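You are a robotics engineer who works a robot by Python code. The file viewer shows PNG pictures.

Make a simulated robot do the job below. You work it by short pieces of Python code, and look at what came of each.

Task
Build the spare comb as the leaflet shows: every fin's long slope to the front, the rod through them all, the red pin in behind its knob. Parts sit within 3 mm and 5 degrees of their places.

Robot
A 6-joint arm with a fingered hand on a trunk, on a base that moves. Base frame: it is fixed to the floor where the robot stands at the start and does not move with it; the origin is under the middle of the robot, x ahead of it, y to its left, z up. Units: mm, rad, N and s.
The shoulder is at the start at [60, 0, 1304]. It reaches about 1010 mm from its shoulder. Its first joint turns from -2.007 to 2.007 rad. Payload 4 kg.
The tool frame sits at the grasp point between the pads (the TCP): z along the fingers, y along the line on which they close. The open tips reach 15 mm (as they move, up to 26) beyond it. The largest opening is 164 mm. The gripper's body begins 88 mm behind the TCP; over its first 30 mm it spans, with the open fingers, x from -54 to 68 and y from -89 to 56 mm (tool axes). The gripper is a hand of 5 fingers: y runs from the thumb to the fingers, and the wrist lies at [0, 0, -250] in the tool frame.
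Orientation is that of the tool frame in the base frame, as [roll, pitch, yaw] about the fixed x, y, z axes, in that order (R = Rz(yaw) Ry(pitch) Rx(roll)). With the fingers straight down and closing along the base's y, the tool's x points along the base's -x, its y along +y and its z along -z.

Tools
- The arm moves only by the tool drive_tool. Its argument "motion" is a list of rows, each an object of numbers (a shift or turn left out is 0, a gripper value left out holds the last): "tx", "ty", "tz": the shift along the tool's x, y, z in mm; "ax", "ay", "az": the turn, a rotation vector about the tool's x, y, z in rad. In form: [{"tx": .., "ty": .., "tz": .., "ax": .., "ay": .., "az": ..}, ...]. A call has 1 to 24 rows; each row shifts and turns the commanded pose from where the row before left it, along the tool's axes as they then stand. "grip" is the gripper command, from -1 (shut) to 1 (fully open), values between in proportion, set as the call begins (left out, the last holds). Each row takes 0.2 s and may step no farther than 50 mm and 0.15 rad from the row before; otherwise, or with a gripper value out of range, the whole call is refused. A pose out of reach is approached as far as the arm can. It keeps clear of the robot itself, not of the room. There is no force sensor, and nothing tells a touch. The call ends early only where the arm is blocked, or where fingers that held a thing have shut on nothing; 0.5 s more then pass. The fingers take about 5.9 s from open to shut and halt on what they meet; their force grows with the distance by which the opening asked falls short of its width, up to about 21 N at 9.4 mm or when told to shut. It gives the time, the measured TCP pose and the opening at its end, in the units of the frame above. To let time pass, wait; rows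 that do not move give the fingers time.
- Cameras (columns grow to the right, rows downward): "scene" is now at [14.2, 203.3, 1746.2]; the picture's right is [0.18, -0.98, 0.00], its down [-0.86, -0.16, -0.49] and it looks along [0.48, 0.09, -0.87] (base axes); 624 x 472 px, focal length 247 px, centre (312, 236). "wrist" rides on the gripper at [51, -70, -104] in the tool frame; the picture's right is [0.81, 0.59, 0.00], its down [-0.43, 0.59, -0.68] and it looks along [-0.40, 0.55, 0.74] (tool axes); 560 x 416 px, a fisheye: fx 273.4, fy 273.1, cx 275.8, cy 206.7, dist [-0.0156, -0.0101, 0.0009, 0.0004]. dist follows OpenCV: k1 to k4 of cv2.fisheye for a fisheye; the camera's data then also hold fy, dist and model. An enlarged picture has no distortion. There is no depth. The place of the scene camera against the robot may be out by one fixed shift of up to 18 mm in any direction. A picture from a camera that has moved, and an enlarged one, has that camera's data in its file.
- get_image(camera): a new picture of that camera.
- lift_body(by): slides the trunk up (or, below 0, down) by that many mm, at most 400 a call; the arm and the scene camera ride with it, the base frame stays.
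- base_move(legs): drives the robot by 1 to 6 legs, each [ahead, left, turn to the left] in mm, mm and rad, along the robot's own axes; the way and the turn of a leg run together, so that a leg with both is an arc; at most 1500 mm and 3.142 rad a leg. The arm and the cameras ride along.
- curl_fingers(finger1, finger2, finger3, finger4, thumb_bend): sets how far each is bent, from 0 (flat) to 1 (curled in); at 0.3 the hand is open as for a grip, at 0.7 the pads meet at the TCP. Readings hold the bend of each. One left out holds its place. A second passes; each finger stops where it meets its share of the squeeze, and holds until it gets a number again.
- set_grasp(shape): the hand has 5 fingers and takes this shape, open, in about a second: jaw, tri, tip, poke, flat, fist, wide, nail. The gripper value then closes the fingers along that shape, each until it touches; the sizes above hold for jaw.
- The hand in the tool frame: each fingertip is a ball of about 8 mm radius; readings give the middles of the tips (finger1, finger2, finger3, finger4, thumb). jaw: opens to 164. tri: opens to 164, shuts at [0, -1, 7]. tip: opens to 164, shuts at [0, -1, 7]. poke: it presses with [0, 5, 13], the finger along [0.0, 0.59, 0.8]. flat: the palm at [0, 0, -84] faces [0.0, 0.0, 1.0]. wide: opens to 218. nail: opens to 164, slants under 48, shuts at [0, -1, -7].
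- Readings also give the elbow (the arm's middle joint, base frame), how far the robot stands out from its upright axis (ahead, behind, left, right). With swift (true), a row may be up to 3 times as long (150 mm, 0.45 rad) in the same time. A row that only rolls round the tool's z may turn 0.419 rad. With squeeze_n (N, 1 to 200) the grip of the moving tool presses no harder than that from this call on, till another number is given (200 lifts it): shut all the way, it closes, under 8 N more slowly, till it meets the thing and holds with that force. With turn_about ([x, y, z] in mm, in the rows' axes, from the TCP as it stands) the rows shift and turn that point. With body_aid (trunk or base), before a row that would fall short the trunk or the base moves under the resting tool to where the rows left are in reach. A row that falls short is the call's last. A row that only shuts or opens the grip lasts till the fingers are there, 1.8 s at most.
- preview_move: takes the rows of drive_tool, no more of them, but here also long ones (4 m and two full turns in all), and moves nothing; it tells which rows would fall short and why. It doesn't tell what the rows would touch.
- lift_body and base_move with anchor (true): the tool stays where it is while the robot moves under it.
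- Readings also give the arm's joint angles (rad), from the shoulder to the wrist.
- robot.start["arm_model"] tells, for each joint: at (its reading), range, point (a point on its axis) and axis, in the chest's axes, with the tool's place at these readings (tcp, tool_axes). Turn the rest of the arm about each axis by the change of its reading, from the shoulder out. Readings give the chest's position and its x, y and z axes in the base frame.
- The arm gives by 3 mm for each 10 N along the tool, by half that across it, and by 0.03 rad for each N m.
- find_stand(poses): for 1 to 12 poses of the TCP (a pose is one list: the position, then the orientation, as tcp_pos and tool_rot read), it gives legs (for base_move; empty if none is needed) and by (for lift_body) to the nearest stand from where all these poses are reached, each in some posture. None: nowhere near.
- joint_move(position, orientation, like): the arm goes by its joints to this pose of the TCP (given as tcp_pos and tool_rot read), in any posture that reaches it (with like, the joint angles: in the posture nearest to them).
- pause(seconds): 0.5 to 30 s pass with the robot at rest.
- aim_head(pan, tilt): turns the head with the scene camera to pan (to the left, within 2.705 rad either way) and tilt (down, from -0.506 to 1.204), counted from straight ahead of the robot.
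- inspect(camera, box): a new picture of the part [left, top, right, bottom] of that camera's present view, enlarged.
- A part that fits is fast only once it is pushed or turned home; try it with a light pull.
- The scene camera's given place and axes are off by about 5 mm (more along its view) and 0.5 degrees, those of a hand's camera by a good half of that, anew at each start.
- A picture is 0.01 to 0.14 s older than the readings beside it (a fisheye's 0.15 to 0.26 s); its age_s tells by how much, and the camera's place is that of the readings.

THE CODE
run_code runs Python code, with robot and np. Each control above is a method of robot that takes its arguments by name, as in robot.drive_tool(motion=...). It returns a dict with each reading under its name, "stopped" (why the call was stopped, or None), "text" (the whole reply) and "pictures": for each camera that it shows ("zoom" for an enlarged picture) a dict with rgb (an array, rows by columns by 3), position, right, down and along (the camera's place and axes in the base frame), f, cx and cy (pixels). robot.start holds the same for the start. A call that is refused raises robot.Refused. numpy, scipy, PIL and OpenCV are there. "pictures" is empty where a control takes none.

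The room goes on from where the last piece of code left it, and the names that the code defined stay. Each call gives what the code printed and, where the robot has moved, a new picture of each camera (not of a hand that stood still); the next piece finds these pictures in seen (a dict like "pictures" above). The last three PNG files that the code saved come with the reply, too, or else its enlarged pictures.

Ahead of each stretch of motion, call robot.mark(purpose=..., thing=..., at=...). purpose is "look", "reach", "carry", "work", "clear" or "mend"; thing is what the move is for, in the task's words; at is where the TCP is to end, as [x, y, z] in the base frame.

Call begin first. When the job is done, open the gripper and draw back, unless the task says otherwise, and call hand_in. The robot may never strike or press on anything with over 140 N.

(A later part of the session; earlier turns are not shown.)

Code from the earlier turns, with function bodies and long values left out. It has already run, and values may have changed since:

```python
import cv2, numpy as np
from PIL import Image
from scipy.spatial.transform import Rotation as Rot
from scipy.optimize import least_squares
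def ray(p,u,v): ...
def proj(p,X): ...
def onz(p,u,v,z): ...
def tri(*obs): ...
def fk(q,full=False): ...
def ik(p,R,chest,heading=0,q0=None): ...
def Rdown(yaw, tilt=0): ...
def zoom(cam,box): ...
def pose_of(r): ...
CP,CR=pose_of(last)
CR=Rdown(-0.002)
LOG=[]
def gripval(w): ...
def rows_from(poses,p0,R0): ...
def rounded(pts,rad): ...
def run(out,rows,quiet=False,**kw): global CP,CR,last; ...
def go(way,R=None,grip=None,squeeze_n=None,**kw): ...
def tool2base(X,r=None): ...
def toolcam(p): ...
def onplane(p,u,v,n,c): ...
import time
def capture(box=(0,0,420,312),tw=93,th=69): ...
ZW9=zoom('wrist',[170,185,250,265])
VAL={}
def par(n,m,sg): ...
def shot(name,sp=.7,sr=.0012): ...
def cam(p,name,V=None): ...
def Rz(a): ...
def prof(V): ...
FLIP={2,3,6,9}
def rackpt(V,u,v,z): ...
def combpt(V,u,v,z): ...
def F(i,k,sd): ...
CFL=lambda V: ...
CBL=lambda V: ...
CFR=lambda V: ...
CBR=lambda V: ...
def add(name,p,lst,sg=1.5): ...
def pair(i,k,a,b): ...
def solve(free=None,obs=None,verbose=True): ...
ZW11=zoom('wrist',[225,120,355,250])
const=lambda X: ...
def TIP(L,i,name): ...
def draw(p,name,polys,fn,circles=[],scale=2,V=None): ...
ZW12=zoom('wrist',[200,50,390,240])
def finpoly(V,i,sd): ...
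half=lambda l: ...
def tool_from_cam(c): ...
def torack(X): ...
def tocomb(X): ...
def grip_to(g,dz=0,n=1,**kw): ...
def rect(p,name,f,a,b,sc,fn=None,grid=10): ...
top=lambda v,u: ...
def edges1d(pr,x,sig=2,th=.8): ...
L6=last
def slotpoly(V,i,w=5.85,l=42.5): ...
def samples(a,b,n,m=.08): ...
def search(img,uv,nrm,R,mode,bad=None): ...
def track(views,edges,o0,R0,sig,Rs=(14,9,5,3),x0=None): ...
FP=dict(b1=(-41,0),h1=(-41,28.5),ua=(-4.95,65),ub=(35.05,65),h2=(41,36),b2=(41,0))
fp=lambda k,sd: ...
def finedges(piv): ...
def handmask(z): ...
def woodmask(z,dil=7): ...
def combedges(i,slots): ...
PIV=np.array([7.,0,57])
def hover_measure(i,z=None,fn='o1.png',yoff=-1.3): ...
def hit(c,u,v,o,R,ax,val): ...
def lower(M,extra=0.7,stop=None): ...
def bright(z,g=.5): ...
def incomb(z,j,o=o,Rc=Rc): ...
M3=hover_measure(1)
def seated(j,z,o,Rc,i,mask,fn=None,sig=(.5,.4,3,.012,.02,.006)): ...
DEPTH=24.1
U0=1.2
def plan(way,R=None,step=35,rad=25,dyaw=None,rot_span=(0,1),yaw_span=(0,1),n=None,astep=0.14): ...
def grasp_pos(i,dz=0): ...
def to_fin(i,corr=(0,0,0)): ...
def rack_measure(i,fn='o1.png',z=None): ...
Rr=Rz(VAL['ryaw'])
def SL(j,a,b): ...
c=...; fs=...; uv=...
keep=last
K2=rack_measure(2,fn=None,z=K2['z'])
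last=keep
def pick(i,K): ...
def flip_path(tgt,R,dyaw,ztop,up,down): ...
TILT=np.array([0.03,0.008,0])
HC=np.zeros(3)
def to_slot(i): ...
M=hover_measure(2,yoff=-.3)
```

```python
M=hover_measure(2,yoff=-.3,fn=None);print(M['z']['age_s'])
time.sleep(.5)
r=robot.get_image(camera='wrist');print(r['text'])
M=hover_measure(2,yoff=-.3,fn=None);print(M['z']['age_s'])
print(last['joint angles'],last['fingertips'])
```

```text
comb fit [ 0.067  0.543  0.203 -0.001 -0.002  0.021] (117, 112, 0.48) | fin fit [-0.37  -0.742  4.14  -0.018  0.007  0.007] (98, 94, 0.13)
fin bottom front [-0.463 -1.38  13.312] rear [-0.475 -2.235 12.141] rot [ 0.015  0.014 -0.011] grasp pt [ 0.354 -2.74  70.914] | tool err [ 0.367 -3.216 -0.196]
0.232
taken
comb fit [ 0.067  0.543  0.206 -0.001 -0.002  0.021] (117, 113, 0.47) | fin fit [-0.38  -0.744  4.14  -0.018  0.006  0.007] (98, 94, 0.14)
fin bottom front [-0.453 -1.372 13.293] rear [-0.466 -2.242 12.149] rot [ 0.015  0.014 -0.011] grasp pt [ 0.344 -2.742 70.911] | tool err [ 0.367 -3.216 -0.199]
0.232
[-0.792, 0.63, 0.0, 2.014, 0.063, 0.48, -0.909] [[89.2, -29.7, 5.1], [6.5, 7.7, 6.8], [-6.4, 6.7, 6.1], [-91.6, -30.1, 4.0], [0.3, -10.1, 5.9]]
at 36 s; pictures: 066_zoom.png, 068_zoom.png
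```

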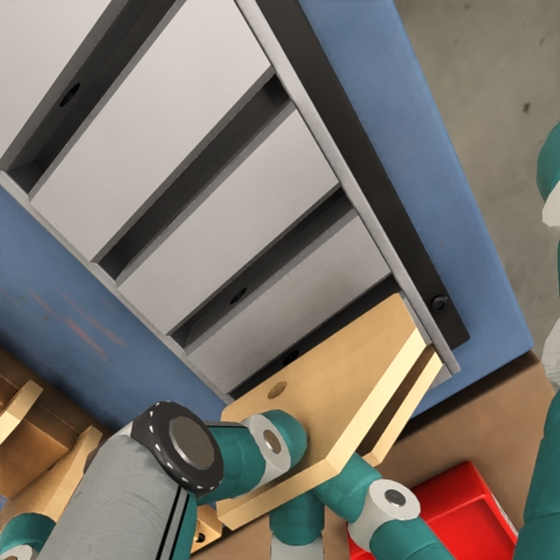

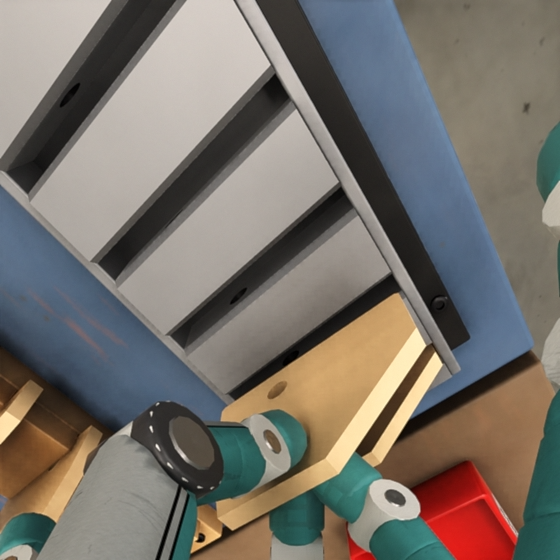

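```python
def settle():
    global last
    last=robot.pause(seconds=.5);p,R=pose_of(last);print('settled err',p-CP,Rot.from_matrix(R@CR.T).as_rotvec())
settle()
M=hover_measure(2,yoff=-.3)
```

```text
settled err [ 0.638 -0.799  0.019] [ 0.002 -0.002  0.001]
comb fit [ 0.203 -0.769 -0.009 -0.001 -0.001 -0.001] (118, 115, 0.29) | fin fit [-0.501 -0.918  4.368 -0.017  0.011  0.01 ] (98, 96, 0.2)
fin bottom front [-0.029 -2.355 13.192] rear [-0.046 -1.436 11.837] rot [0.016 0.017 0.011] grasp pt [ 0.934 -2.715 70.684] | tool err [ 1.054 -3.    -0.65 ]
at 36 s; pictures: scene, wrist, o1.png
```

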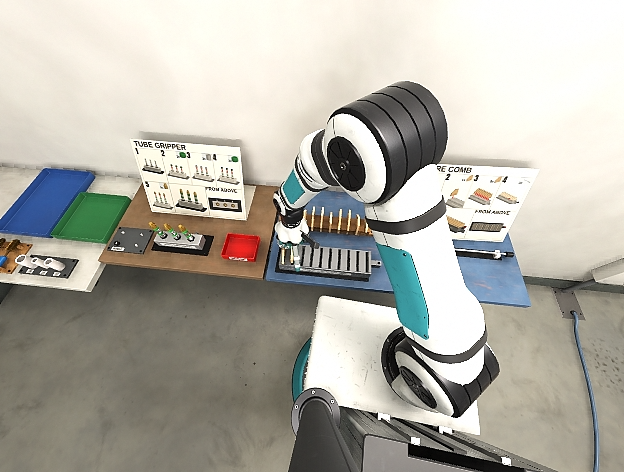

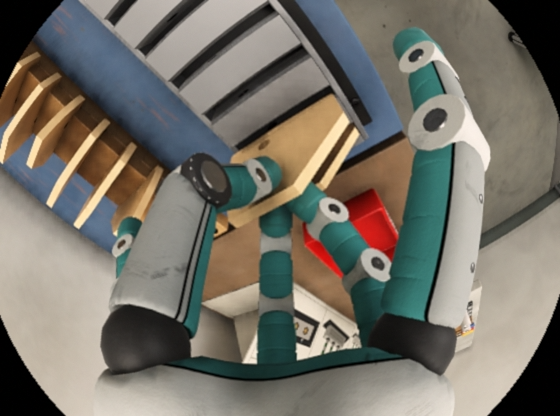

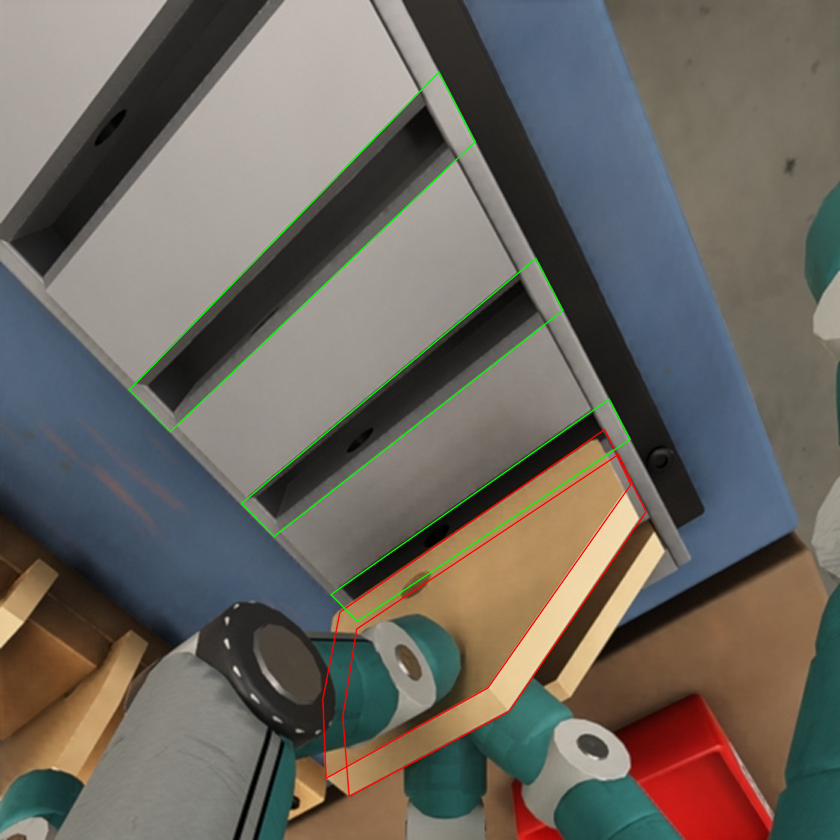

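```python
def finedges(piv):
    E=[(fp('b1',-1),fp('b2',-1),24,'blue',[0,0,-1]),(fp('b1',-1)+[0,0,3],fp('h1',-1),12,'blue',[-1,0,0]),(fp('h1',-1),fp('ua',-1),14,'drop',[1,0,-1]),(fp('ua',-1),fp('ub',-1),12,'any',None),
       (fp('ub',-1),fp('h2',-1),10,'any',None),(fp('h2',-1),fp('b2',-1)+[0,0,2],14,'blue',[1,0,0]),
       (fp('h1',1),fp('ua',1),14,'drop',[0,1,0]),(fp('ua',1),fp('ub',1),14,'any',None)]+[(fp(k,-1),fp(k,1),3,'any',None) for k in('h1','ua','ub')]
    return [(a-piv,b-piv,n,m,d) for a,b,n,m,d in E]
def holeedges(piv):
    P=[np.array([12.1+4.75*np.cos(t),-3.5,11.5+4.75*np.sin(t)])-piv for t in np.linspace(0,2*np.pi,13)]
    return [(P[k],P[k+1],2,'drop',np.array([12.1,-3.5,11.5])-piv-(P[k]+P[k+1])/2) for k in range(12)]
def hover_measure(i,z=None,fn='o1.png',yoff=-.5):
    z=z or zoom('wrist',[150,0,390,240])
    c=cam(z,'Wx');hm=handmask(z);Rc=Rz(VAL['cyaw']);so=combpt(VAL,0,-(i-1)*VAL['cp'],0)
    o,R,x,st,D=track([(c,hm|woodmask(z,5))],combedges(i,range(i,min(i+3,11))),so,Rc,[2,2,2,.002,.002,.004],Rs=(12,8,5,4))
    tp,tR=tool_from_cam(c);best=None
    for x0 in([0,0,2,-.02,0,0],[-1,1,2,-.025,-.012,0],[-1,-1,4,-.015,-.012,0]):
        t=track([(c,hm)],finedges(PIV)+holeedges(PIV),tp+tR@[0,yoff,7.5],tR@np.diag([-1,1,-1.]),[3,2,3,.05,.05,.05],Rs=(10,7,4,3),x0=x0)
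        if best is None or t[3][1]>best[3][1]: best=t
    fo,fR,fx,fst,fD=best
    b=[(fo+fR@(fp(k,0)-PIV)-o)@R for k in('b1','b2')];rv=Rot.from_matrix(R.T@fR).as_rotvec()
    print('comb fit',x,st,'| fin fit',fx,fst);print('fin bottom front',b[0]+[41,0,0],'rear',b[1]-[41,0,0],'rot',rv,'grasp pt',(fo-o)@R-[7,0,0],'| tool err',(tp-o)@R-(CP-so)@Rc)
    if fn:
        P=[fo+(np.array([fp(k,sd) for k in FP])-PIV)@fR.T for sd in(-1,1)]+[fo+np.array([e[0] for e in holeedges(PIV)])@fR.T]
        P+=[((slotpoly(VAL,j,l=45)-so)@Rc@R.T+o,(0,255,0)) for j in range(i,min(i+3,11))]
        draw(c,None,P,fn,scale=1.5)
    return dict(b=np.array(b),rv=rv,g=(fo-o)@R,R=R,o=o,z=z,x=x,fx=fx,st=st,fst=fst)
M=hover_measure(2)
```

```text
comb fit [ 0.202 -0.768 -0.018 -0.001 -0.001 -0.001] (118, 113, 0.29) | fin fit [ 0.408  0.407  2.84  -0.025 -0.013 -0.01 ] (124, 124, 0.24)
fin bottom front [ 2.242 -0.668 10.57 ] rear [ 2.236 -1.439 11.134] rot [ 0.007 -0.007 -0.009] grasp pt [ 1.833 -1.541 69.197] | tool err [ 1.053 -3.    -0.64 ]
at 36 s; pictures: o1.png
```

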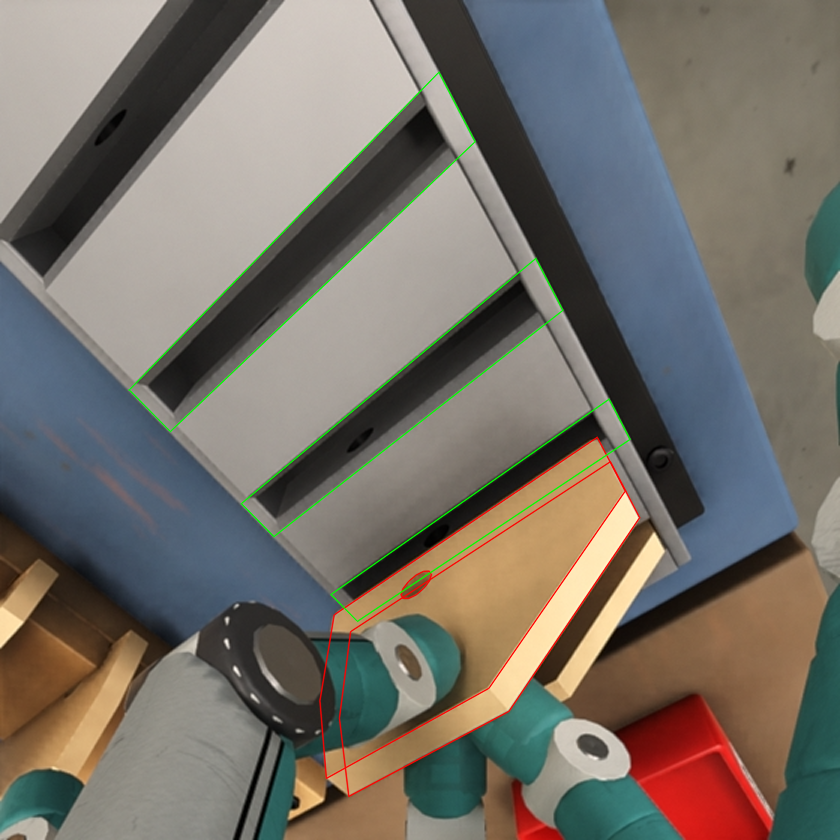

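```python
TILT=np.array([0.027,0.014,0.003])
def seat_measure(i,fn=None,js=None):
    z=zoom('wrist',[150,0,390,240]);c=cam(z,'Wx');hm=handmask(z);Rc=Rz(VAL['cyaw']);so=combpt(VAL,0,-(i-1)*VAL['cp'],0)
    o,R,x,st,D=track([(c,hm|woodmask(z,5))],combedges(i,range(i,min(i+3,11))),so,Rc,[2,2,2,.002,.002,.004],Rs=(14,8,5,4))
    piv=np.array([0,0,12.]);E=[e for k,e in enumerate(finedges(piv)) if k not in(0,1,5)];best=None
    for z0 in(0,4,10,20):
        t=track([(c,hm)],E,o+R@np.array([1.2,0,-24+z0+12]),R,(.6,.5,3,.015,.02,.008),Rs=(8,5,3))
        if best is None or t[3][1]>best[0][3][1]+3: best=(t,z0)
    (fo,fR,fx,fst,D),z0=best;zb=fx[2]-24+z0
    print('seat',i,'comb',st,'u,v',fx[:2]+[1.2,0],'bottom z',round(zb,2),'rot',fx[3:],fst)
    if fn: draw(c,None,[fo+(np.array([fp(k,sd) for k in FP])-piv)@fR.T for sd in(-1,1)],fn,scale=1.25)
    return zb,fst
r=lower(M,extra=.7)
zb,fst=seat_measure(2,'o1.png')
```

```text
t 37.8 rows 6 cmd [324.772 674.651 941.483] err [-2.772 -0.951  7.317] rot err [-0.003 -0.    -0.   ] open 7.4 stopped None
seat 2 comb (95, 95, 0.24) u,v [ 0.812 -0.468] bottom z -1.6 rot [ 0.007 -0.028  0.006] (42, 14, 1.52)
at 38 s; pictures: scene, wrist, o1.png
```

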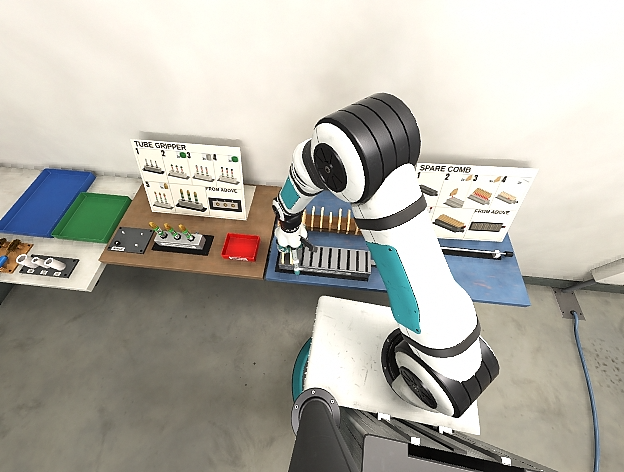

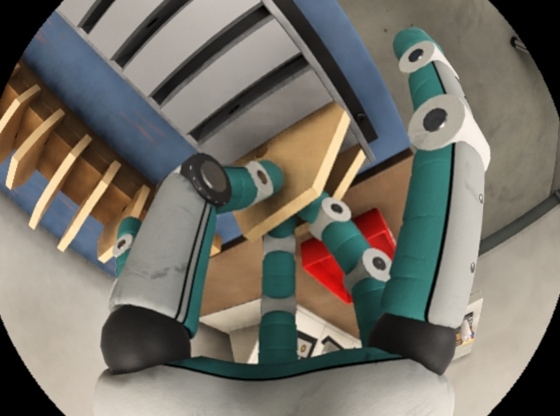

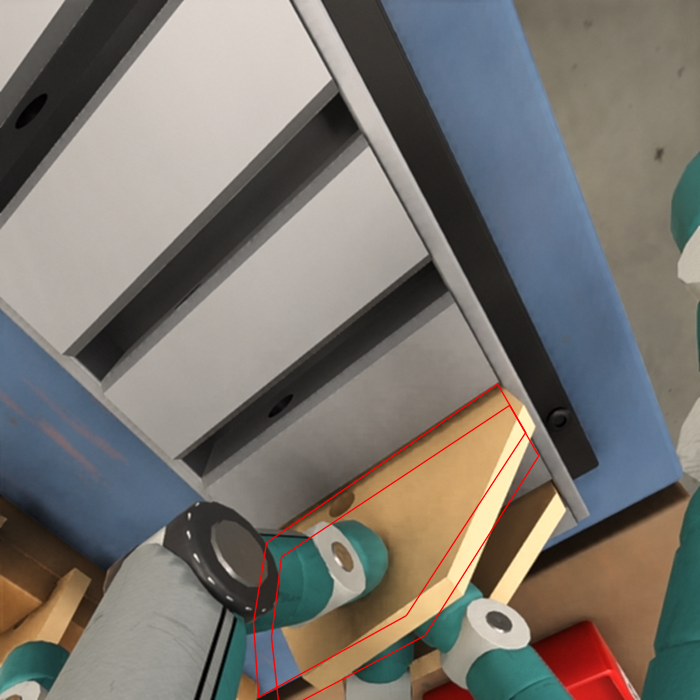

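```python
print(last['text'])
Ze=zoom('wrist',[200,70,400,270]);Zf=zoom('wrist',[300,80,385,175]);Zg=zoom('scene',[250,215,340,290])
```

```text
time: 37.8
tcp_pos: [322.0, 673.7, 948.8]
tool_rot: [3.122, -0.015, -3.061]
opening: 7.4
shape: tri
bend: [0.27, 0.68, 0.7, 0.24, 0.68]
fingertips: [[89.2, -29.7, 5.1], [7.4, 9.3, 7.5], [-3.1, 8.9, 5.8], [-91.6, -30.1, 4.0], [0.8, -8.8, 4.4]]
joint angles: [-0.801, 0.716, 0.0, 1.974, 0.061, 0.452, -0.906]
elbow: [180.4, 513.7, 1544.8]
joints allow a turn about the tool's z of: [3.84, -2.094]
trunk travel left (down, up): [-832.0, 158.0]
robot x, y, heading: [-61.1, 328.1, -0.004]
stands out: [490.0, 323.0, 402.0, 308.0]
chest position: [-62.5, 330.4, 1303.8]
chest axes: [[1.0, -0.0015, 0.0009], [0.0015, 1.0, -0.0011], [-0.0009, 0.0011, 1.0]]
head pan, tilt: [0.18, 1.063]
at 38 s; pictures: 076_zoom.png, 077_zoom.png, 078_zoom.png
```

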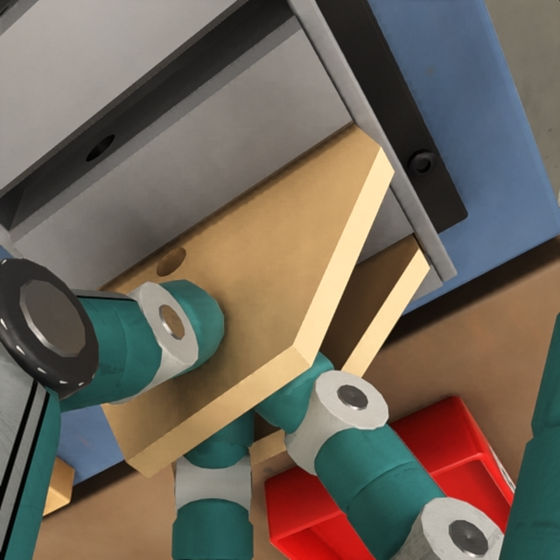

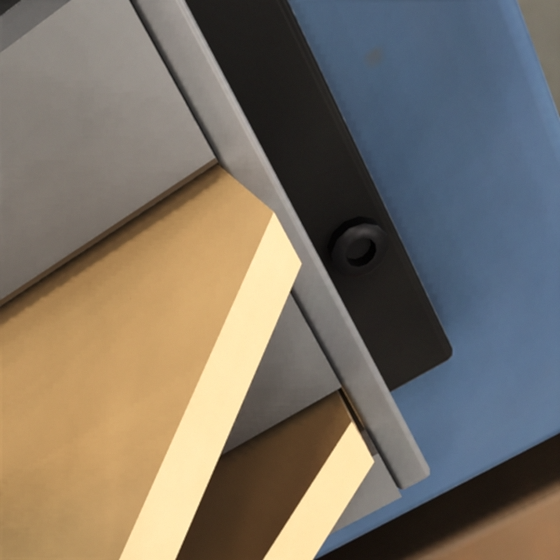

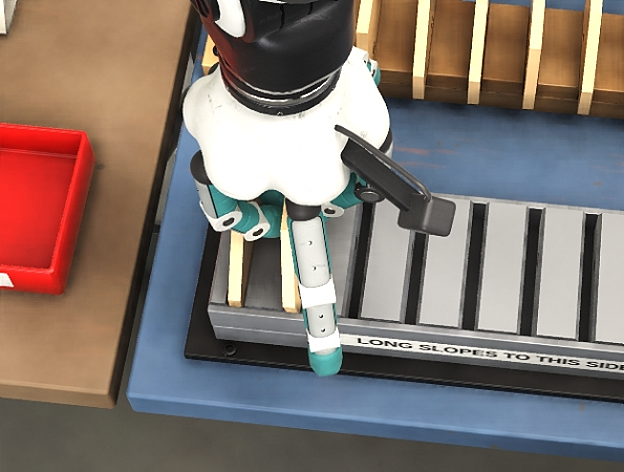

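```python
def combfit(i,z=None):
    z=z or zoom('wrist',[150,0,390,240]);c=cam(z,'Wx');hm=handmask(z);Rc=Rz(VAL['cyaw']);so=combpt(VAL,0,-(i-1)*VAL['cp'],0)
    o,R,x,st,D=track([(c,hm|woodmask(z,5))],combedges(i,range(i,min(i+3,11))),so,Rc,[2,2,2,.002,.002,.004],Rs=(14,8,5,4));print(x,st);return o,R
o,Rc=combfit(2)
ce=incomb(Ze,1,o,Rc);cf=incomb(Zf,1,o,Rc)
ob=[(ce,fp('h1',-1),(381,147)),(ce,fp('h1',1),(394,170)),(ce,fp('ua',-1),(294,345)),(ce,fp('ua',1),(312,368)),(ce,fp('ub',-1),(125,461)),(ce,fp('ub',1),(149,478)),(ce,np.array([12.1,-3.5,11.5]),(171,261)),(cf,fp('h1',-1),(274,212)),(cf,fp('h1',1),(301,263))]
def f(x): return np.concatenate([proj(c,x[:3]+Rot.from_rotvec(x[3:]).apply(X))[0]-uv for c,X,uv in ob])
so_=least_squares(f,[0,0,-5,0,-.1,0]);x=so_.x;print(x,so_.fun)
t=track([(ce,handmask(Ze))],[e for k,e in enumerate(finedges(np.zeros(3))) if k!=0]+holeedges(np.zeros(3)),x[:3],Rot.from_rotvec(x[3:]).as_matrix(),[2,2,2,.03,.03,.03],Rs=(5,3))
fo,fR=t[:2];print(fo,Rot.from_matrix(fR).as_rotvec(),t[3])
for k in('b1','b2'): print(k,fo+fR@fp(k,0))
tp,tR=tool_from_cam(cam(Ze,'Wx'));print('tcp',(tp-o)@Rc,'tips on fin',((np.array(last['fingertips'])@tR.T+tp-o)@Rc-fo)@fR)
draw(ce,None,[fo+np.array([fp(k,sd) for k in FP])@fR.T for sd in(-1,1)],'o1.png',scale=1.5)
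print('fin1 h1',onplane(cf,353,423,[0,1,0],34.48-3.5),'front wall inner',onplane(cf,401,489,[0,0,1],-1),onplane(cf,362,432,[0,0,1],-3.8))
```

```text
[ 0.078  1.52  -0.441 -0.    -0.001 -0.   ] (95, 95, 0.24)
[ 2.462 -0.678 -9.872 -0.063 -0.182 -0.001] [ 0.063 -0.53   0.141  1.389 -0.487  0.283 -0.39  -1.085  1.207  0.678 -0.613 -0.098 -0.485 -0.094  0.239 -0.144  0.031 -0.091]
[ 2.401 -0.269 -9.687] [-0.054 -0.182  0.006] (89, 87, 0.18)
b1 [-37.69   -0.784 -18.356]
b2 [42.962  0.108 -3.572]
tcp [ 5.729  1.039 44.819] tips on fin [[-75.568 -31.59   63.164]
 [  4.458   8.135  47.806]
 [ 15.085   7.693  47.393]
 [101.972 -30.621  28.978]
 [ 11.412 -10.093  48.192]]
fin1 h1 [-39.651  30.98    3.757] front wall inner [-40.749  47.622  -1.   ] [-39.903  38.46   -3.8  ]
at 38 s; pictures: o1.png
```

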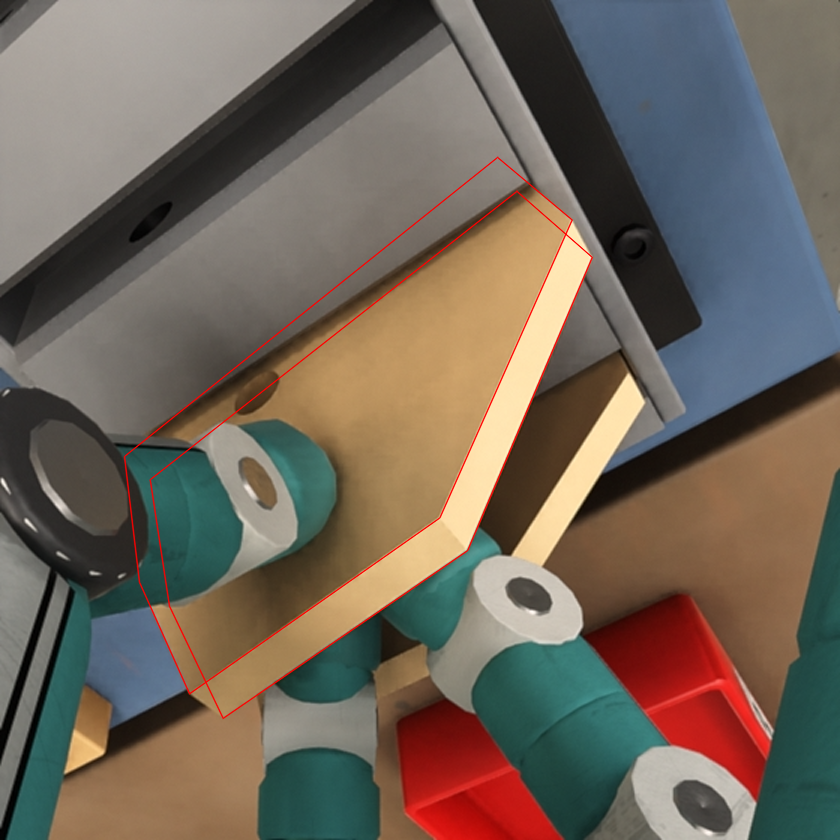

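```python
robot.mark(purpose='mend',thing='fin 2',at=combpt(VAL,10,-33,40).tolist())
pa,Ra=pose_of(last);pa=pa-np.array([.6,-.9,0])
b2=o+Rc@(fo+fR@fp('b2',0));b2n=o+Rc@np.array([41.9,0.1,-2.0])
out=[]
for k in(.1,.4,.75,1,1,1):
    dR=Rot.from_rotvec(Rc[:,1]*0.135*k).as_matrix()
    out.append((b2+(b2n-b2)*k+dR@(pa-b2),dR@CR))
print(out[-1][0])
# fin in the tool frame, as a start for the next fit
fin_t=(tR.T@(o+Rc@fo-tp),tR.T@Rc@fR)
r=run(out,rows_from(out,CP,CR))
def held_measure(i,fin_t,bottom=False,fn='o1.png',Rs=(10,7,4,3)):
    z=zoom('wrist',[160,0,410,250]);o,Rc=combfit(i,z);c=cam(z,'Wx');tp,tR=tool_from_cam(c)
    E=[e for k,e in enumerate(finedges(PIV)) if k!=0 or bottom]+holeedges(PIV);best=None
    for x0 in([0]*6,[0,-1,1,.02,0,0],[1,0,0,0,.02,0],[-1,0,0,0,-.02,0]):
        t=track([(c,handmask(z))],E,tp+tR@(fin_t[0]+fin_t[1]@PIV),tR@fin_t[1],[2,2,2,.03,.04,.03],Rs=Rs,x0=x0)
        if best is None or t[3][1]>best[3][1]: best=t
    g,fR=best[:2];f0=g-fR@PIV;b=np.array([(f0+fR@fp(k,0)-o)@Rc for k in('b1','b2')]);rv=Rot.from_matrix(Rc.T@fR).as_rotvec()
    print('fit',best[2],best[3],'front',b[0],'rear',b[1],'rot',rv)
    if fn: draw(c,None,[f0+np.array([fp(k,sd) for k in FP])@fR.T for sd in(-1,1)],fn,scale=1.5)
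    return dict(b=b,rv=rv,g=(g-o)@Rc,o=o,R=Rc,z=z,fin_t=(tR.T@(f0-tp),tR.T@fR),fst=best[3])
H=held_measure(2,fin_t)
```

```text
[327.249 675.014 955.255]
t 39.3 rows 6 cmd [327.249 675.014 955.255] err [ 1.651 -1.214  0.445] rot err [ 0.001  0.002 -0.002] open 6.1 stopped None
[-0.021  0.491 -0.879 -0.    -0.001  0.001] (95, 95, 0.28)
fit [ 0.144 -0.403 -0.772  0.023 -0.007 -0.006] (95, 95, 0.18) front [-40.742  -0.041  -5.888] rear [41.146  0.154 -1.605] rot [-0.028 -0.052  0.002]
at 39 s; pictures: scene, wrist, o1.png
```

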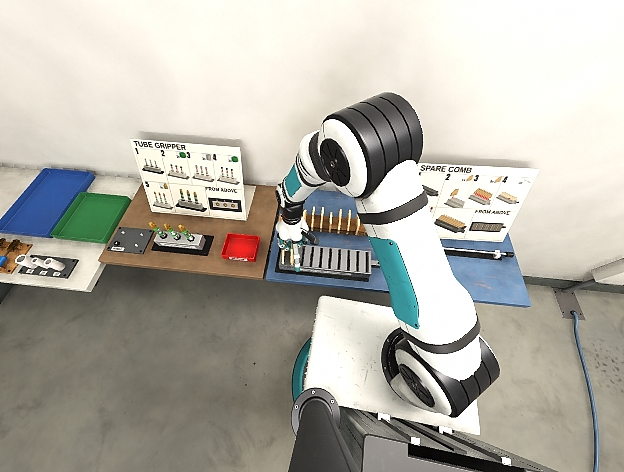

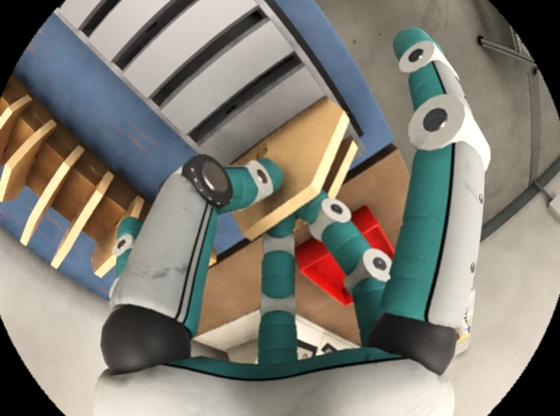

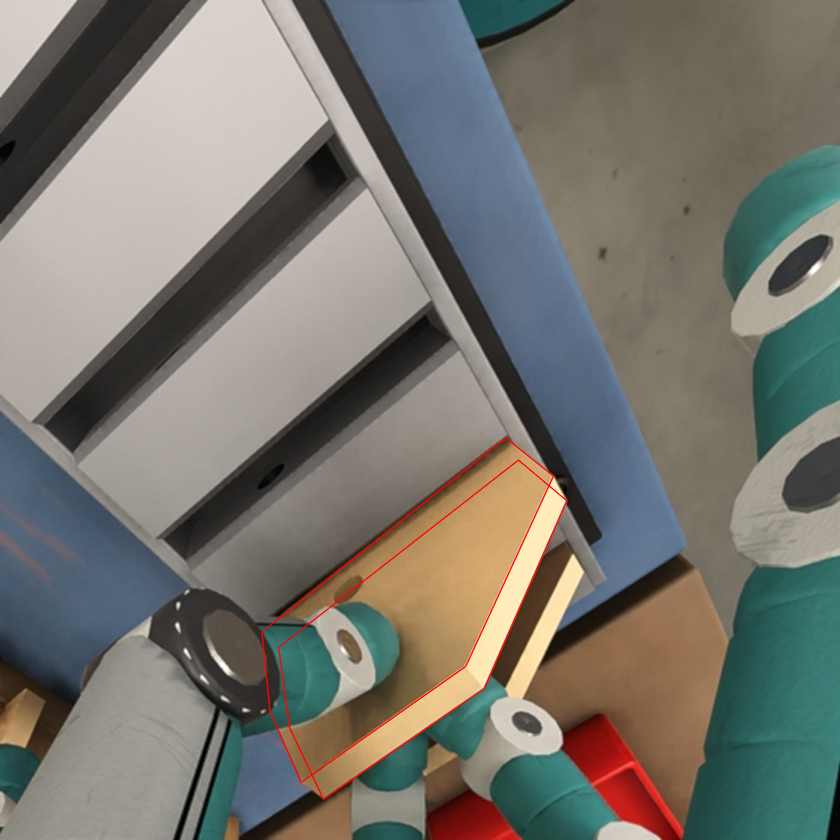

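```python
Rc=H['R'];piv=H['o']+Rc@H['b'][0];out=[]
for k,dz,du in((.5,1,0),(1,2.5,.1),(1,6,.4),(1,10,.5),(1,10,.5)):
    dR=Rot.from_rotvec(Rc@np.array([.018,.052,0])*k).as_matrix()
    out.append((piv+Rc@[du,0,-dz]+dR@(CP-piv),dR@CR))
r=run(out,rows_from(out,CP,CR))
H=held_measure(2,H['fin_t'])
```

```text
t 40.3 rows 5 cmd [330.772 674.242 942.613] err [-0.172 -1.442 -0.913] rot err [-0.001 -0.003 -0.002] open 6.1 stopped None
[-0.263 -0.072 -2.281 -0.    -0.     0.001] (93, 93, 0.21)
fit [-0.283  0.095 -0.11  -0.005 -0.004  0.006] (92, 87, 0.18) front [-40.7    -0.59  -14.967] rear [ 41.295   0.054 -14.323] rot [-0.015 -0.008  0.008]
at 40 s; pictures: scene, wrist, o1.png
```

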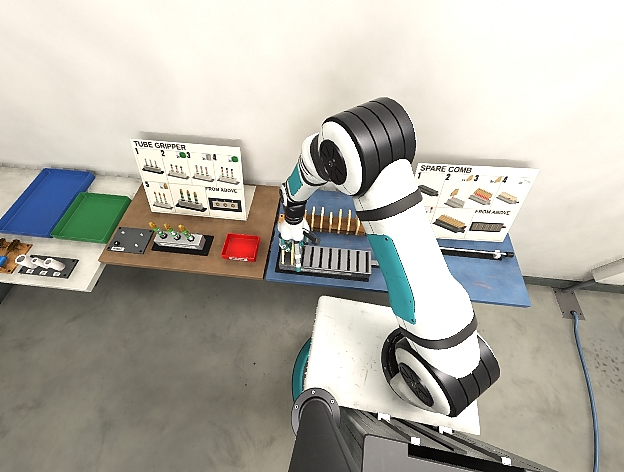

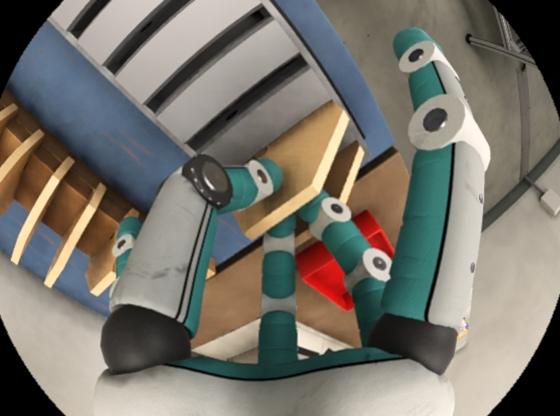

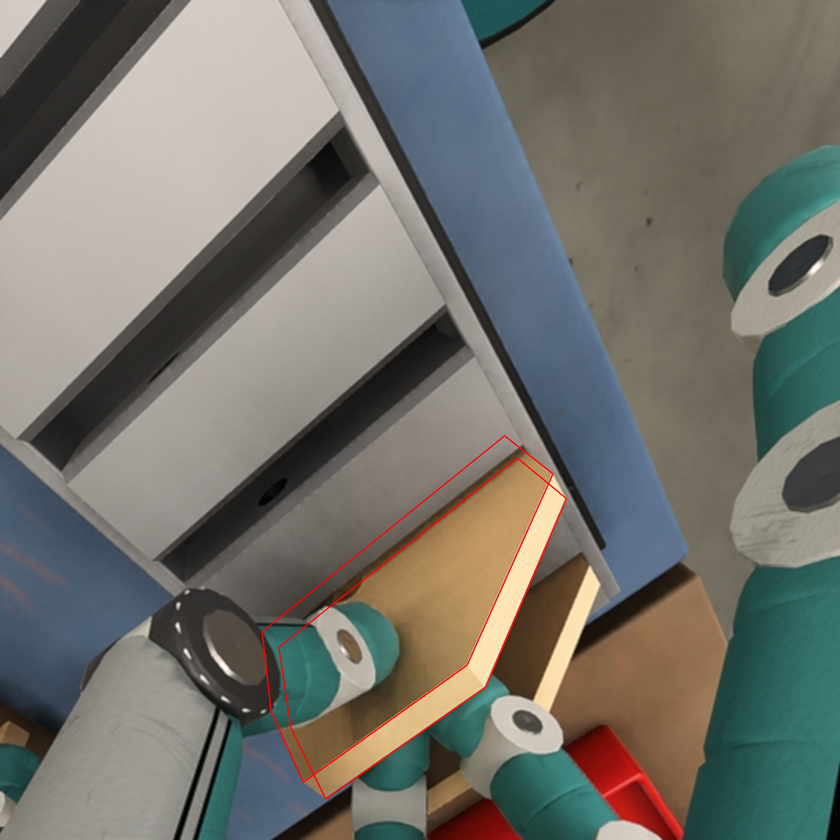

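```python
Zh=zoom('wrist',[235,5,305,75]);Zi=zoom('wrist',[125,95,200,170]);oH,RH=H['o'],H['R']
out=[(CP+[0,0,-3],CR),(CP+[0,0,-5.5],CR)];run(out,rows_from(out,CP,CR))
robot.mark(purpose='clear',thing='fin 2',at=CP.tolist())
r=grip_to(gripval(15))
zb,fst=seat_measure(2,'o1.png')
Image.fromarray(np.hstack([bright(Zh,.6)['rgb'],bright(Zi,.6)['rgb']])).resize((1680,840),Image.BICUBIC).save('o2.png')
```

```text
t 41.0 rows 2 cmd [330.772 674.242 937.113] err [ 0.528 -0.942  0.587] rot err [ 0.001 -0.004 -0.003] open 6.0 stopped None
t 42.5 rows 1 cmd [330.772 674.242 937.113] err [-0.272 -2.542  0.487] rot err [ 0.003 -0.002 -0.004] open 14.1 stopped None
seat 2 comb (84, 84, 0.15) u,v [ 0.473 -0.506] bottom z -21.97 rot [ 0.046 -0.018 -0.   ] (71, 71, 0.23)
at 43 s; pictures: scene, wrist, o1.png, o2.png
```

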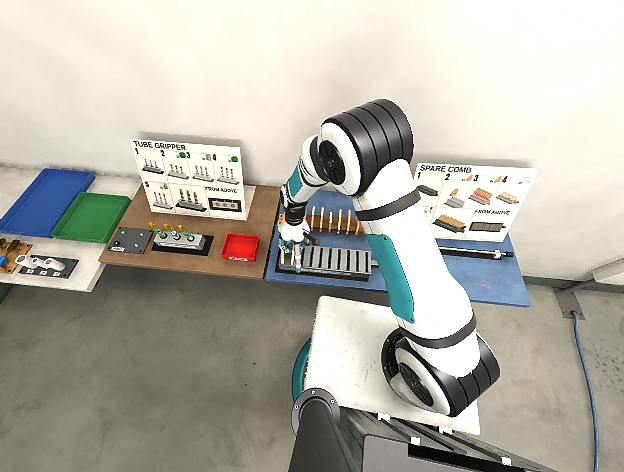

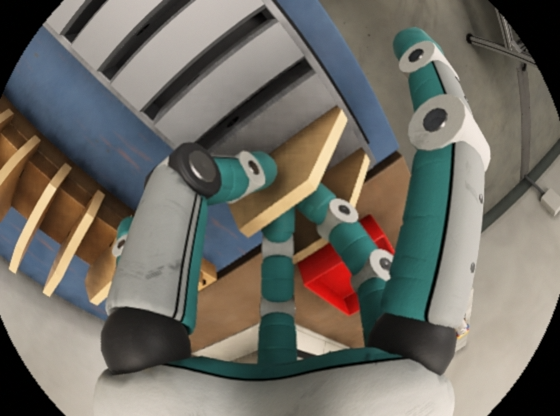

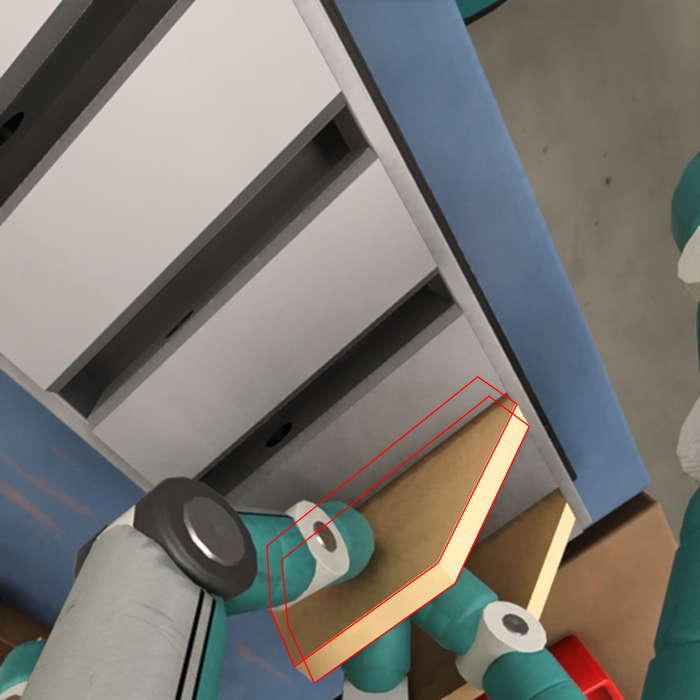

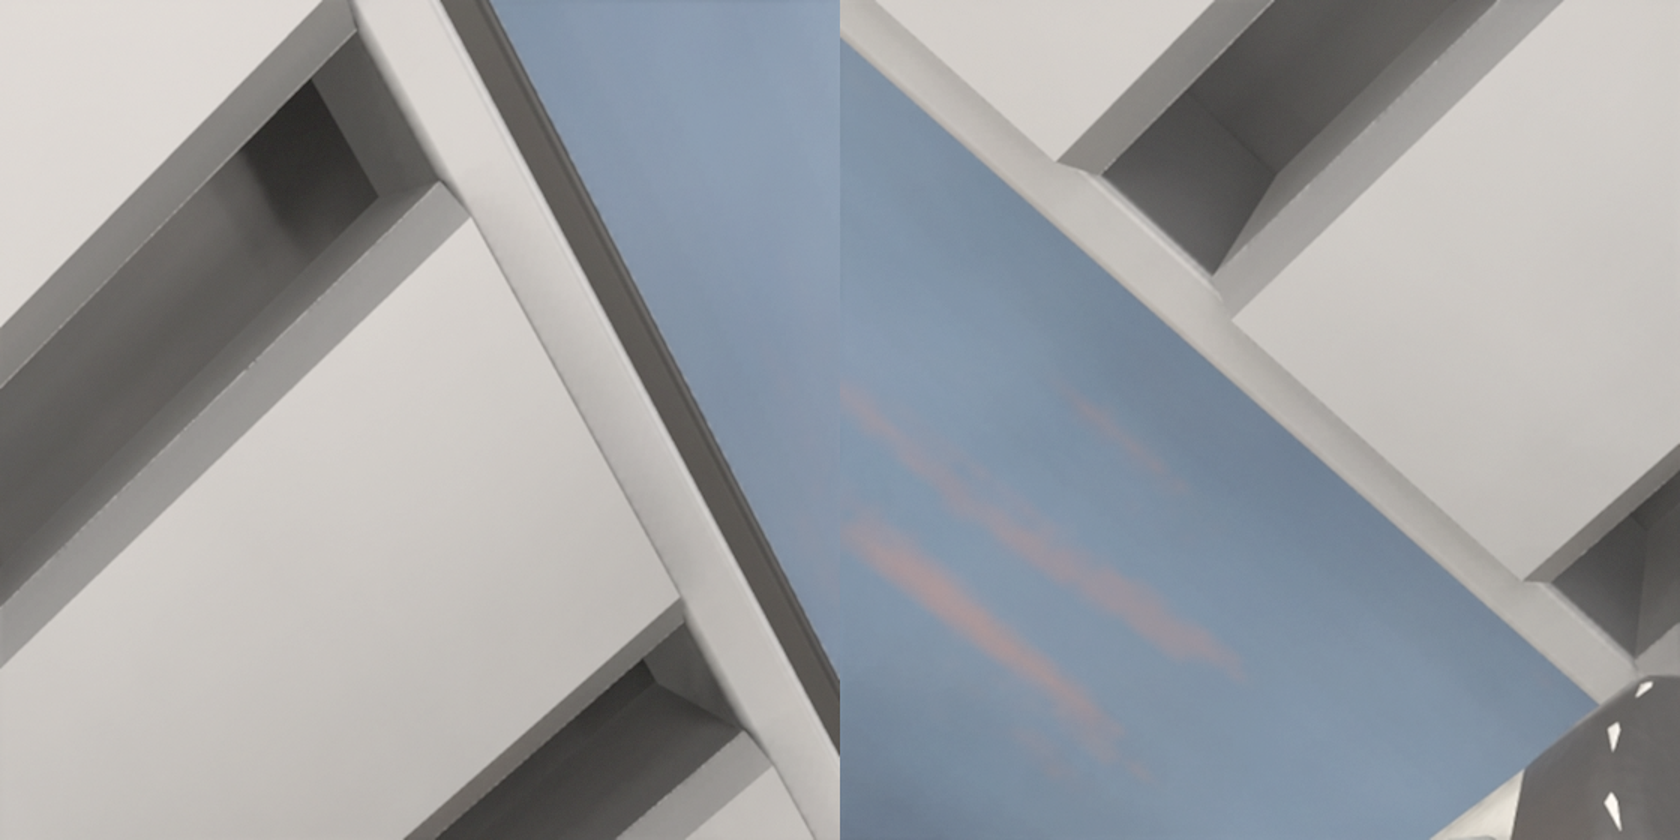

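```python
tgt=CP+[0,0,32]
robot.mark(purpose='clear',thing='fin 2',at=tgt.tolist())
out,rows=plan([tgt],Rdown(VAL['cyaw']),step=12,rot_span=(.25,1));out.append(out[-1]);run(out,rows_from(out,CP,CR))
zb,fst=seat_measure(2,'o1.png')
```

```text
t 44.0 rows 5 cmd [330.772 674.242 969.113] err [ 1.428 -0.542  0.987] rot err [-0.001 -0.003 -0.001] open 14.9 stopped None
seat 2 comb (100, 100, 0.33) u,v [ 1.121 -0.144] bottom z -23.82 rot [ 0.01  -0.003  0.001] (44, 44, 0.18)
at 44 s; pictures: scene, wrist, o1.png
```

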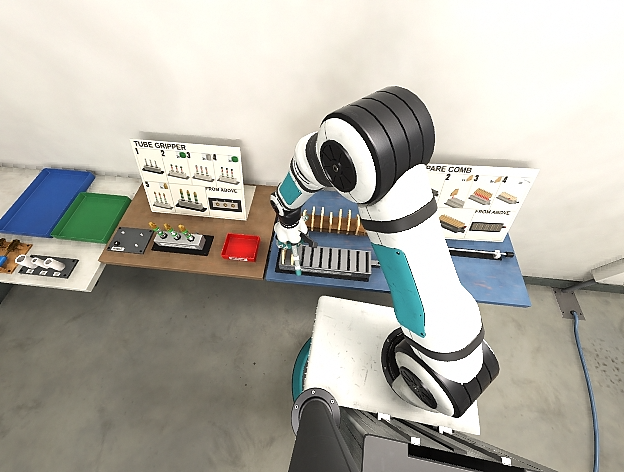

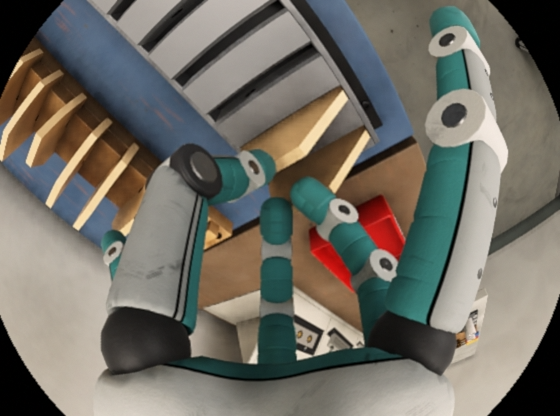

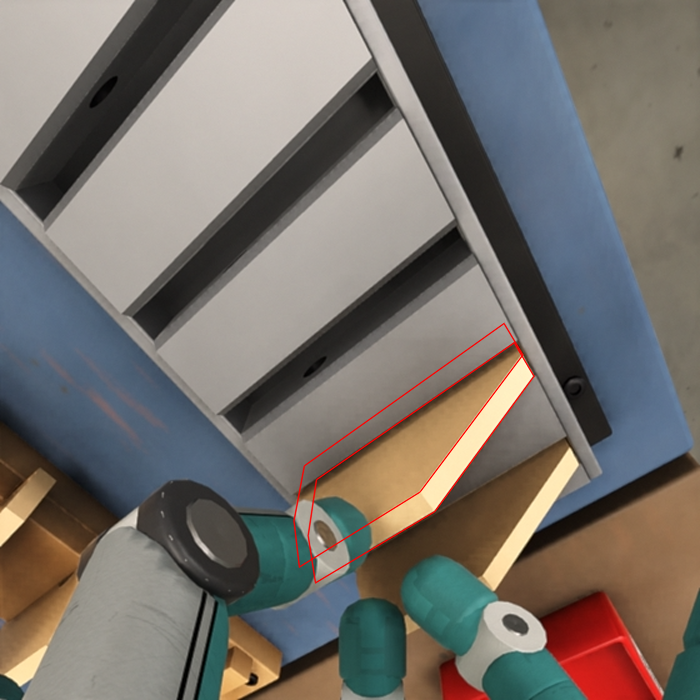

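```python
WY=np.cumsum([0,.04]+[.146]*21+[.036]);WY/=WY[-1]
def flip_path(tgt,R,dyaw,ztop,up,down):
    p0=CP.copy();N=24;Rb=Rz(-dyaw)@R;rv=Rot.from_matrix(CR.T@Rb).as_rotvec();out=[]
    a,b=len(up)-2,N-len(down)+1
    for k in range(1,N+1):
        u=np.clip((k-a)/(b-a),0,1);u=.4*u+.6*(3*u*u-2*u**3)
        p=p0+(tgt-p0)*u
        p[2]=p0[2]+(ztop-p0[2])*up[k-1] if k<=len(up) else ztop+(tgt[2]-ztop)*down[k-1-N] if k>N-len(down) else ztop
        w=WY[k-1];out.append((p,Rz(dyaw*w)@CR@Rot.from_rotvec(rv*w).as_matrix()))
    return out,rows_from(out,CP,CR)
def soft(out,d=2.):
    """end with one short row, so that the picture shows the hand at rest"""
    p,R=out[-1];q=out[-2][0] if len(out)>1 else CP;v=p-q;n=np.linalg.norm(v)
    out=out[:-1]+[(p-v/max(n,1e-6)*min(d,n/3),R),(p,R)];return out,rows_from(out,CP,CR)
GZ=62.5
def grasp_pos(i,dz=0):
    return rackpt(VAL,-8.8 if i in FLIP else 6.5,-VAL['rp']*(i-1)+(-.6 if i in FLIP else 2.2),GZ+dz)
def to_fin(i):
    tgt=grasp_pos(i,25)
    robot.mark(purpose='reach',thing=f'fin {i}',at=grasp_pos(i).tolist())
    if i in FLIP: return run(*flip_path(tgt,Rdown(VAL['ryaw']-np.pi),-np.pi,988,(.15,.45,.8,.96,1),(.1,.5,.93,1)),grip=gripval(16))
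    zt=984;out,rows=plan([[CP[0],CP[1],zt],[tgt[0],tgt[1],zt],tgt],Rdown(VAL['ryaw']),rot_span=(.2,.8),step=34,rad=24)
    return run(*soft(out),grip=gripval(16))
def pick(i,K):
    sg=-1 if i in FLIP else 1;Rr=Rz(VAL['ryaw'])
    want=np.array([7*sg,1.2*sg,GZ]);d=want-K['rel']
    assert K['st'][1]>.7*K['st'][0] and abs(d[0])<6 and abs(d[1])<4,(d,K['st'])
    p=CP+Rr@(d*[1,1,0]);dz=d[2]
    out=[(p+[0,0,dz*k],CR) for k in(.25,.62,.93,1)]
    run(out,rows_from(out,CP,CR))
    K=rack_measure(i,fn=None);e=want-K['rel']
    assert K['st'][1]>.6*K['st'][0] and abs(e[1])<2.5 and abs(e[2])<4,(e,K['st'])
    r=grip_to(-1,dz=e[2] if e[2]<-1.5 else 0,squeeze_n=12)
def to_slot(i):
    Rc=Rz(VAL['cyaw']);R=Rc@Rot.from_rotvec(TILT+[0,-.08,0]).as_matrix()@Rdown(0)
    tgt=combpt(VAL,3.2+HC[0],-(i-1)*VAL['cp']+2.6+HC[1],GZ+13)
    robot.mark(purpose='carry',thing=f'fin {i}',at=combpt(VAL,8,-(i-1)*VAL['cp']+1,GZ-DEPTH).tolist())
    if i in FLIP: return run(*flip_path(tgt,R,np.pi,1026,(.1,.31,.58,.83,.97,1),(.05,.3,.68,.96,1)))
    zt=tgt[2]+20;out,rows=plan([[CP[0],CP[1],zt],[tgt[0],tgt[1],zt],tgt],R,step=32,rad=26,rot_span=(.3,.85))
    return run(*soft(out))
to_fin(3);K=rack_measure(3,'o2.png');pick(3,K);to_slot(3);M=hover_measure(3)
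```

```text
t 49.3 rows 24 cmd [480.788 662.597 958.319] err [ 0.712  0.603 -1.119] rot err [-0.003 -0.001  0.001] open 17.3 stopped None
rack fit [-1.587 -1.085  0.456 -0.    -0.    -0.001] (50, 50, 0.22) TCP on fin [-6.268  0.678 87.057] tool err [ 2.532  1.278 -0.443] yaw err [-0.005  0.001  0.003]
t 50.4 rows 4 cmd [480.192 660.672 933.762] err [ 1.008 -2.272 -0.762] rot err [-0.005  0.001  0.003] open 17.3 stopped None
rack fit [-1.041 -1.629 -1.72  -0.     0.     0.002] (70, 70, 0.23) TCP on fin [-7.175 -2.395 64.627] tool err [2.357 0.083 1.684] yaw err [-0.004  0.002  0.004]
t 51.3 rows 2 cmd [480.192 660.672 931.635] err [ 0.508 -1.172 -0.435] rot err [-0.003 -0.     0.003] open 4.6 stopped None
t 56.4 rows 24 cmd [323.653 639.604 979.481] err [ 1.447 -0.704  0.419] rot err [ 0.     0.003 -0.   ] open 4.2 stopped None
comb fit [-1.275  0.906  0.687 -0.001 -0.002  0.021] (115, 52, 1.14) | fin fit [-0.299  0.642  4.093 -0.045  0.002 -0.015] (124, 124, 0.27)
fin bottom front [ 1.936  0.27  11.449] rear [ 1.752 -2.365 16.273] rot [-0.015 -0.059 -0.033] grasp pt [-1.572 -0.323 72.465] | tool err [ 2.315 -3.168  0.378]
at 56 s; pictures: scene, wrist, o2.png, o1.png
```

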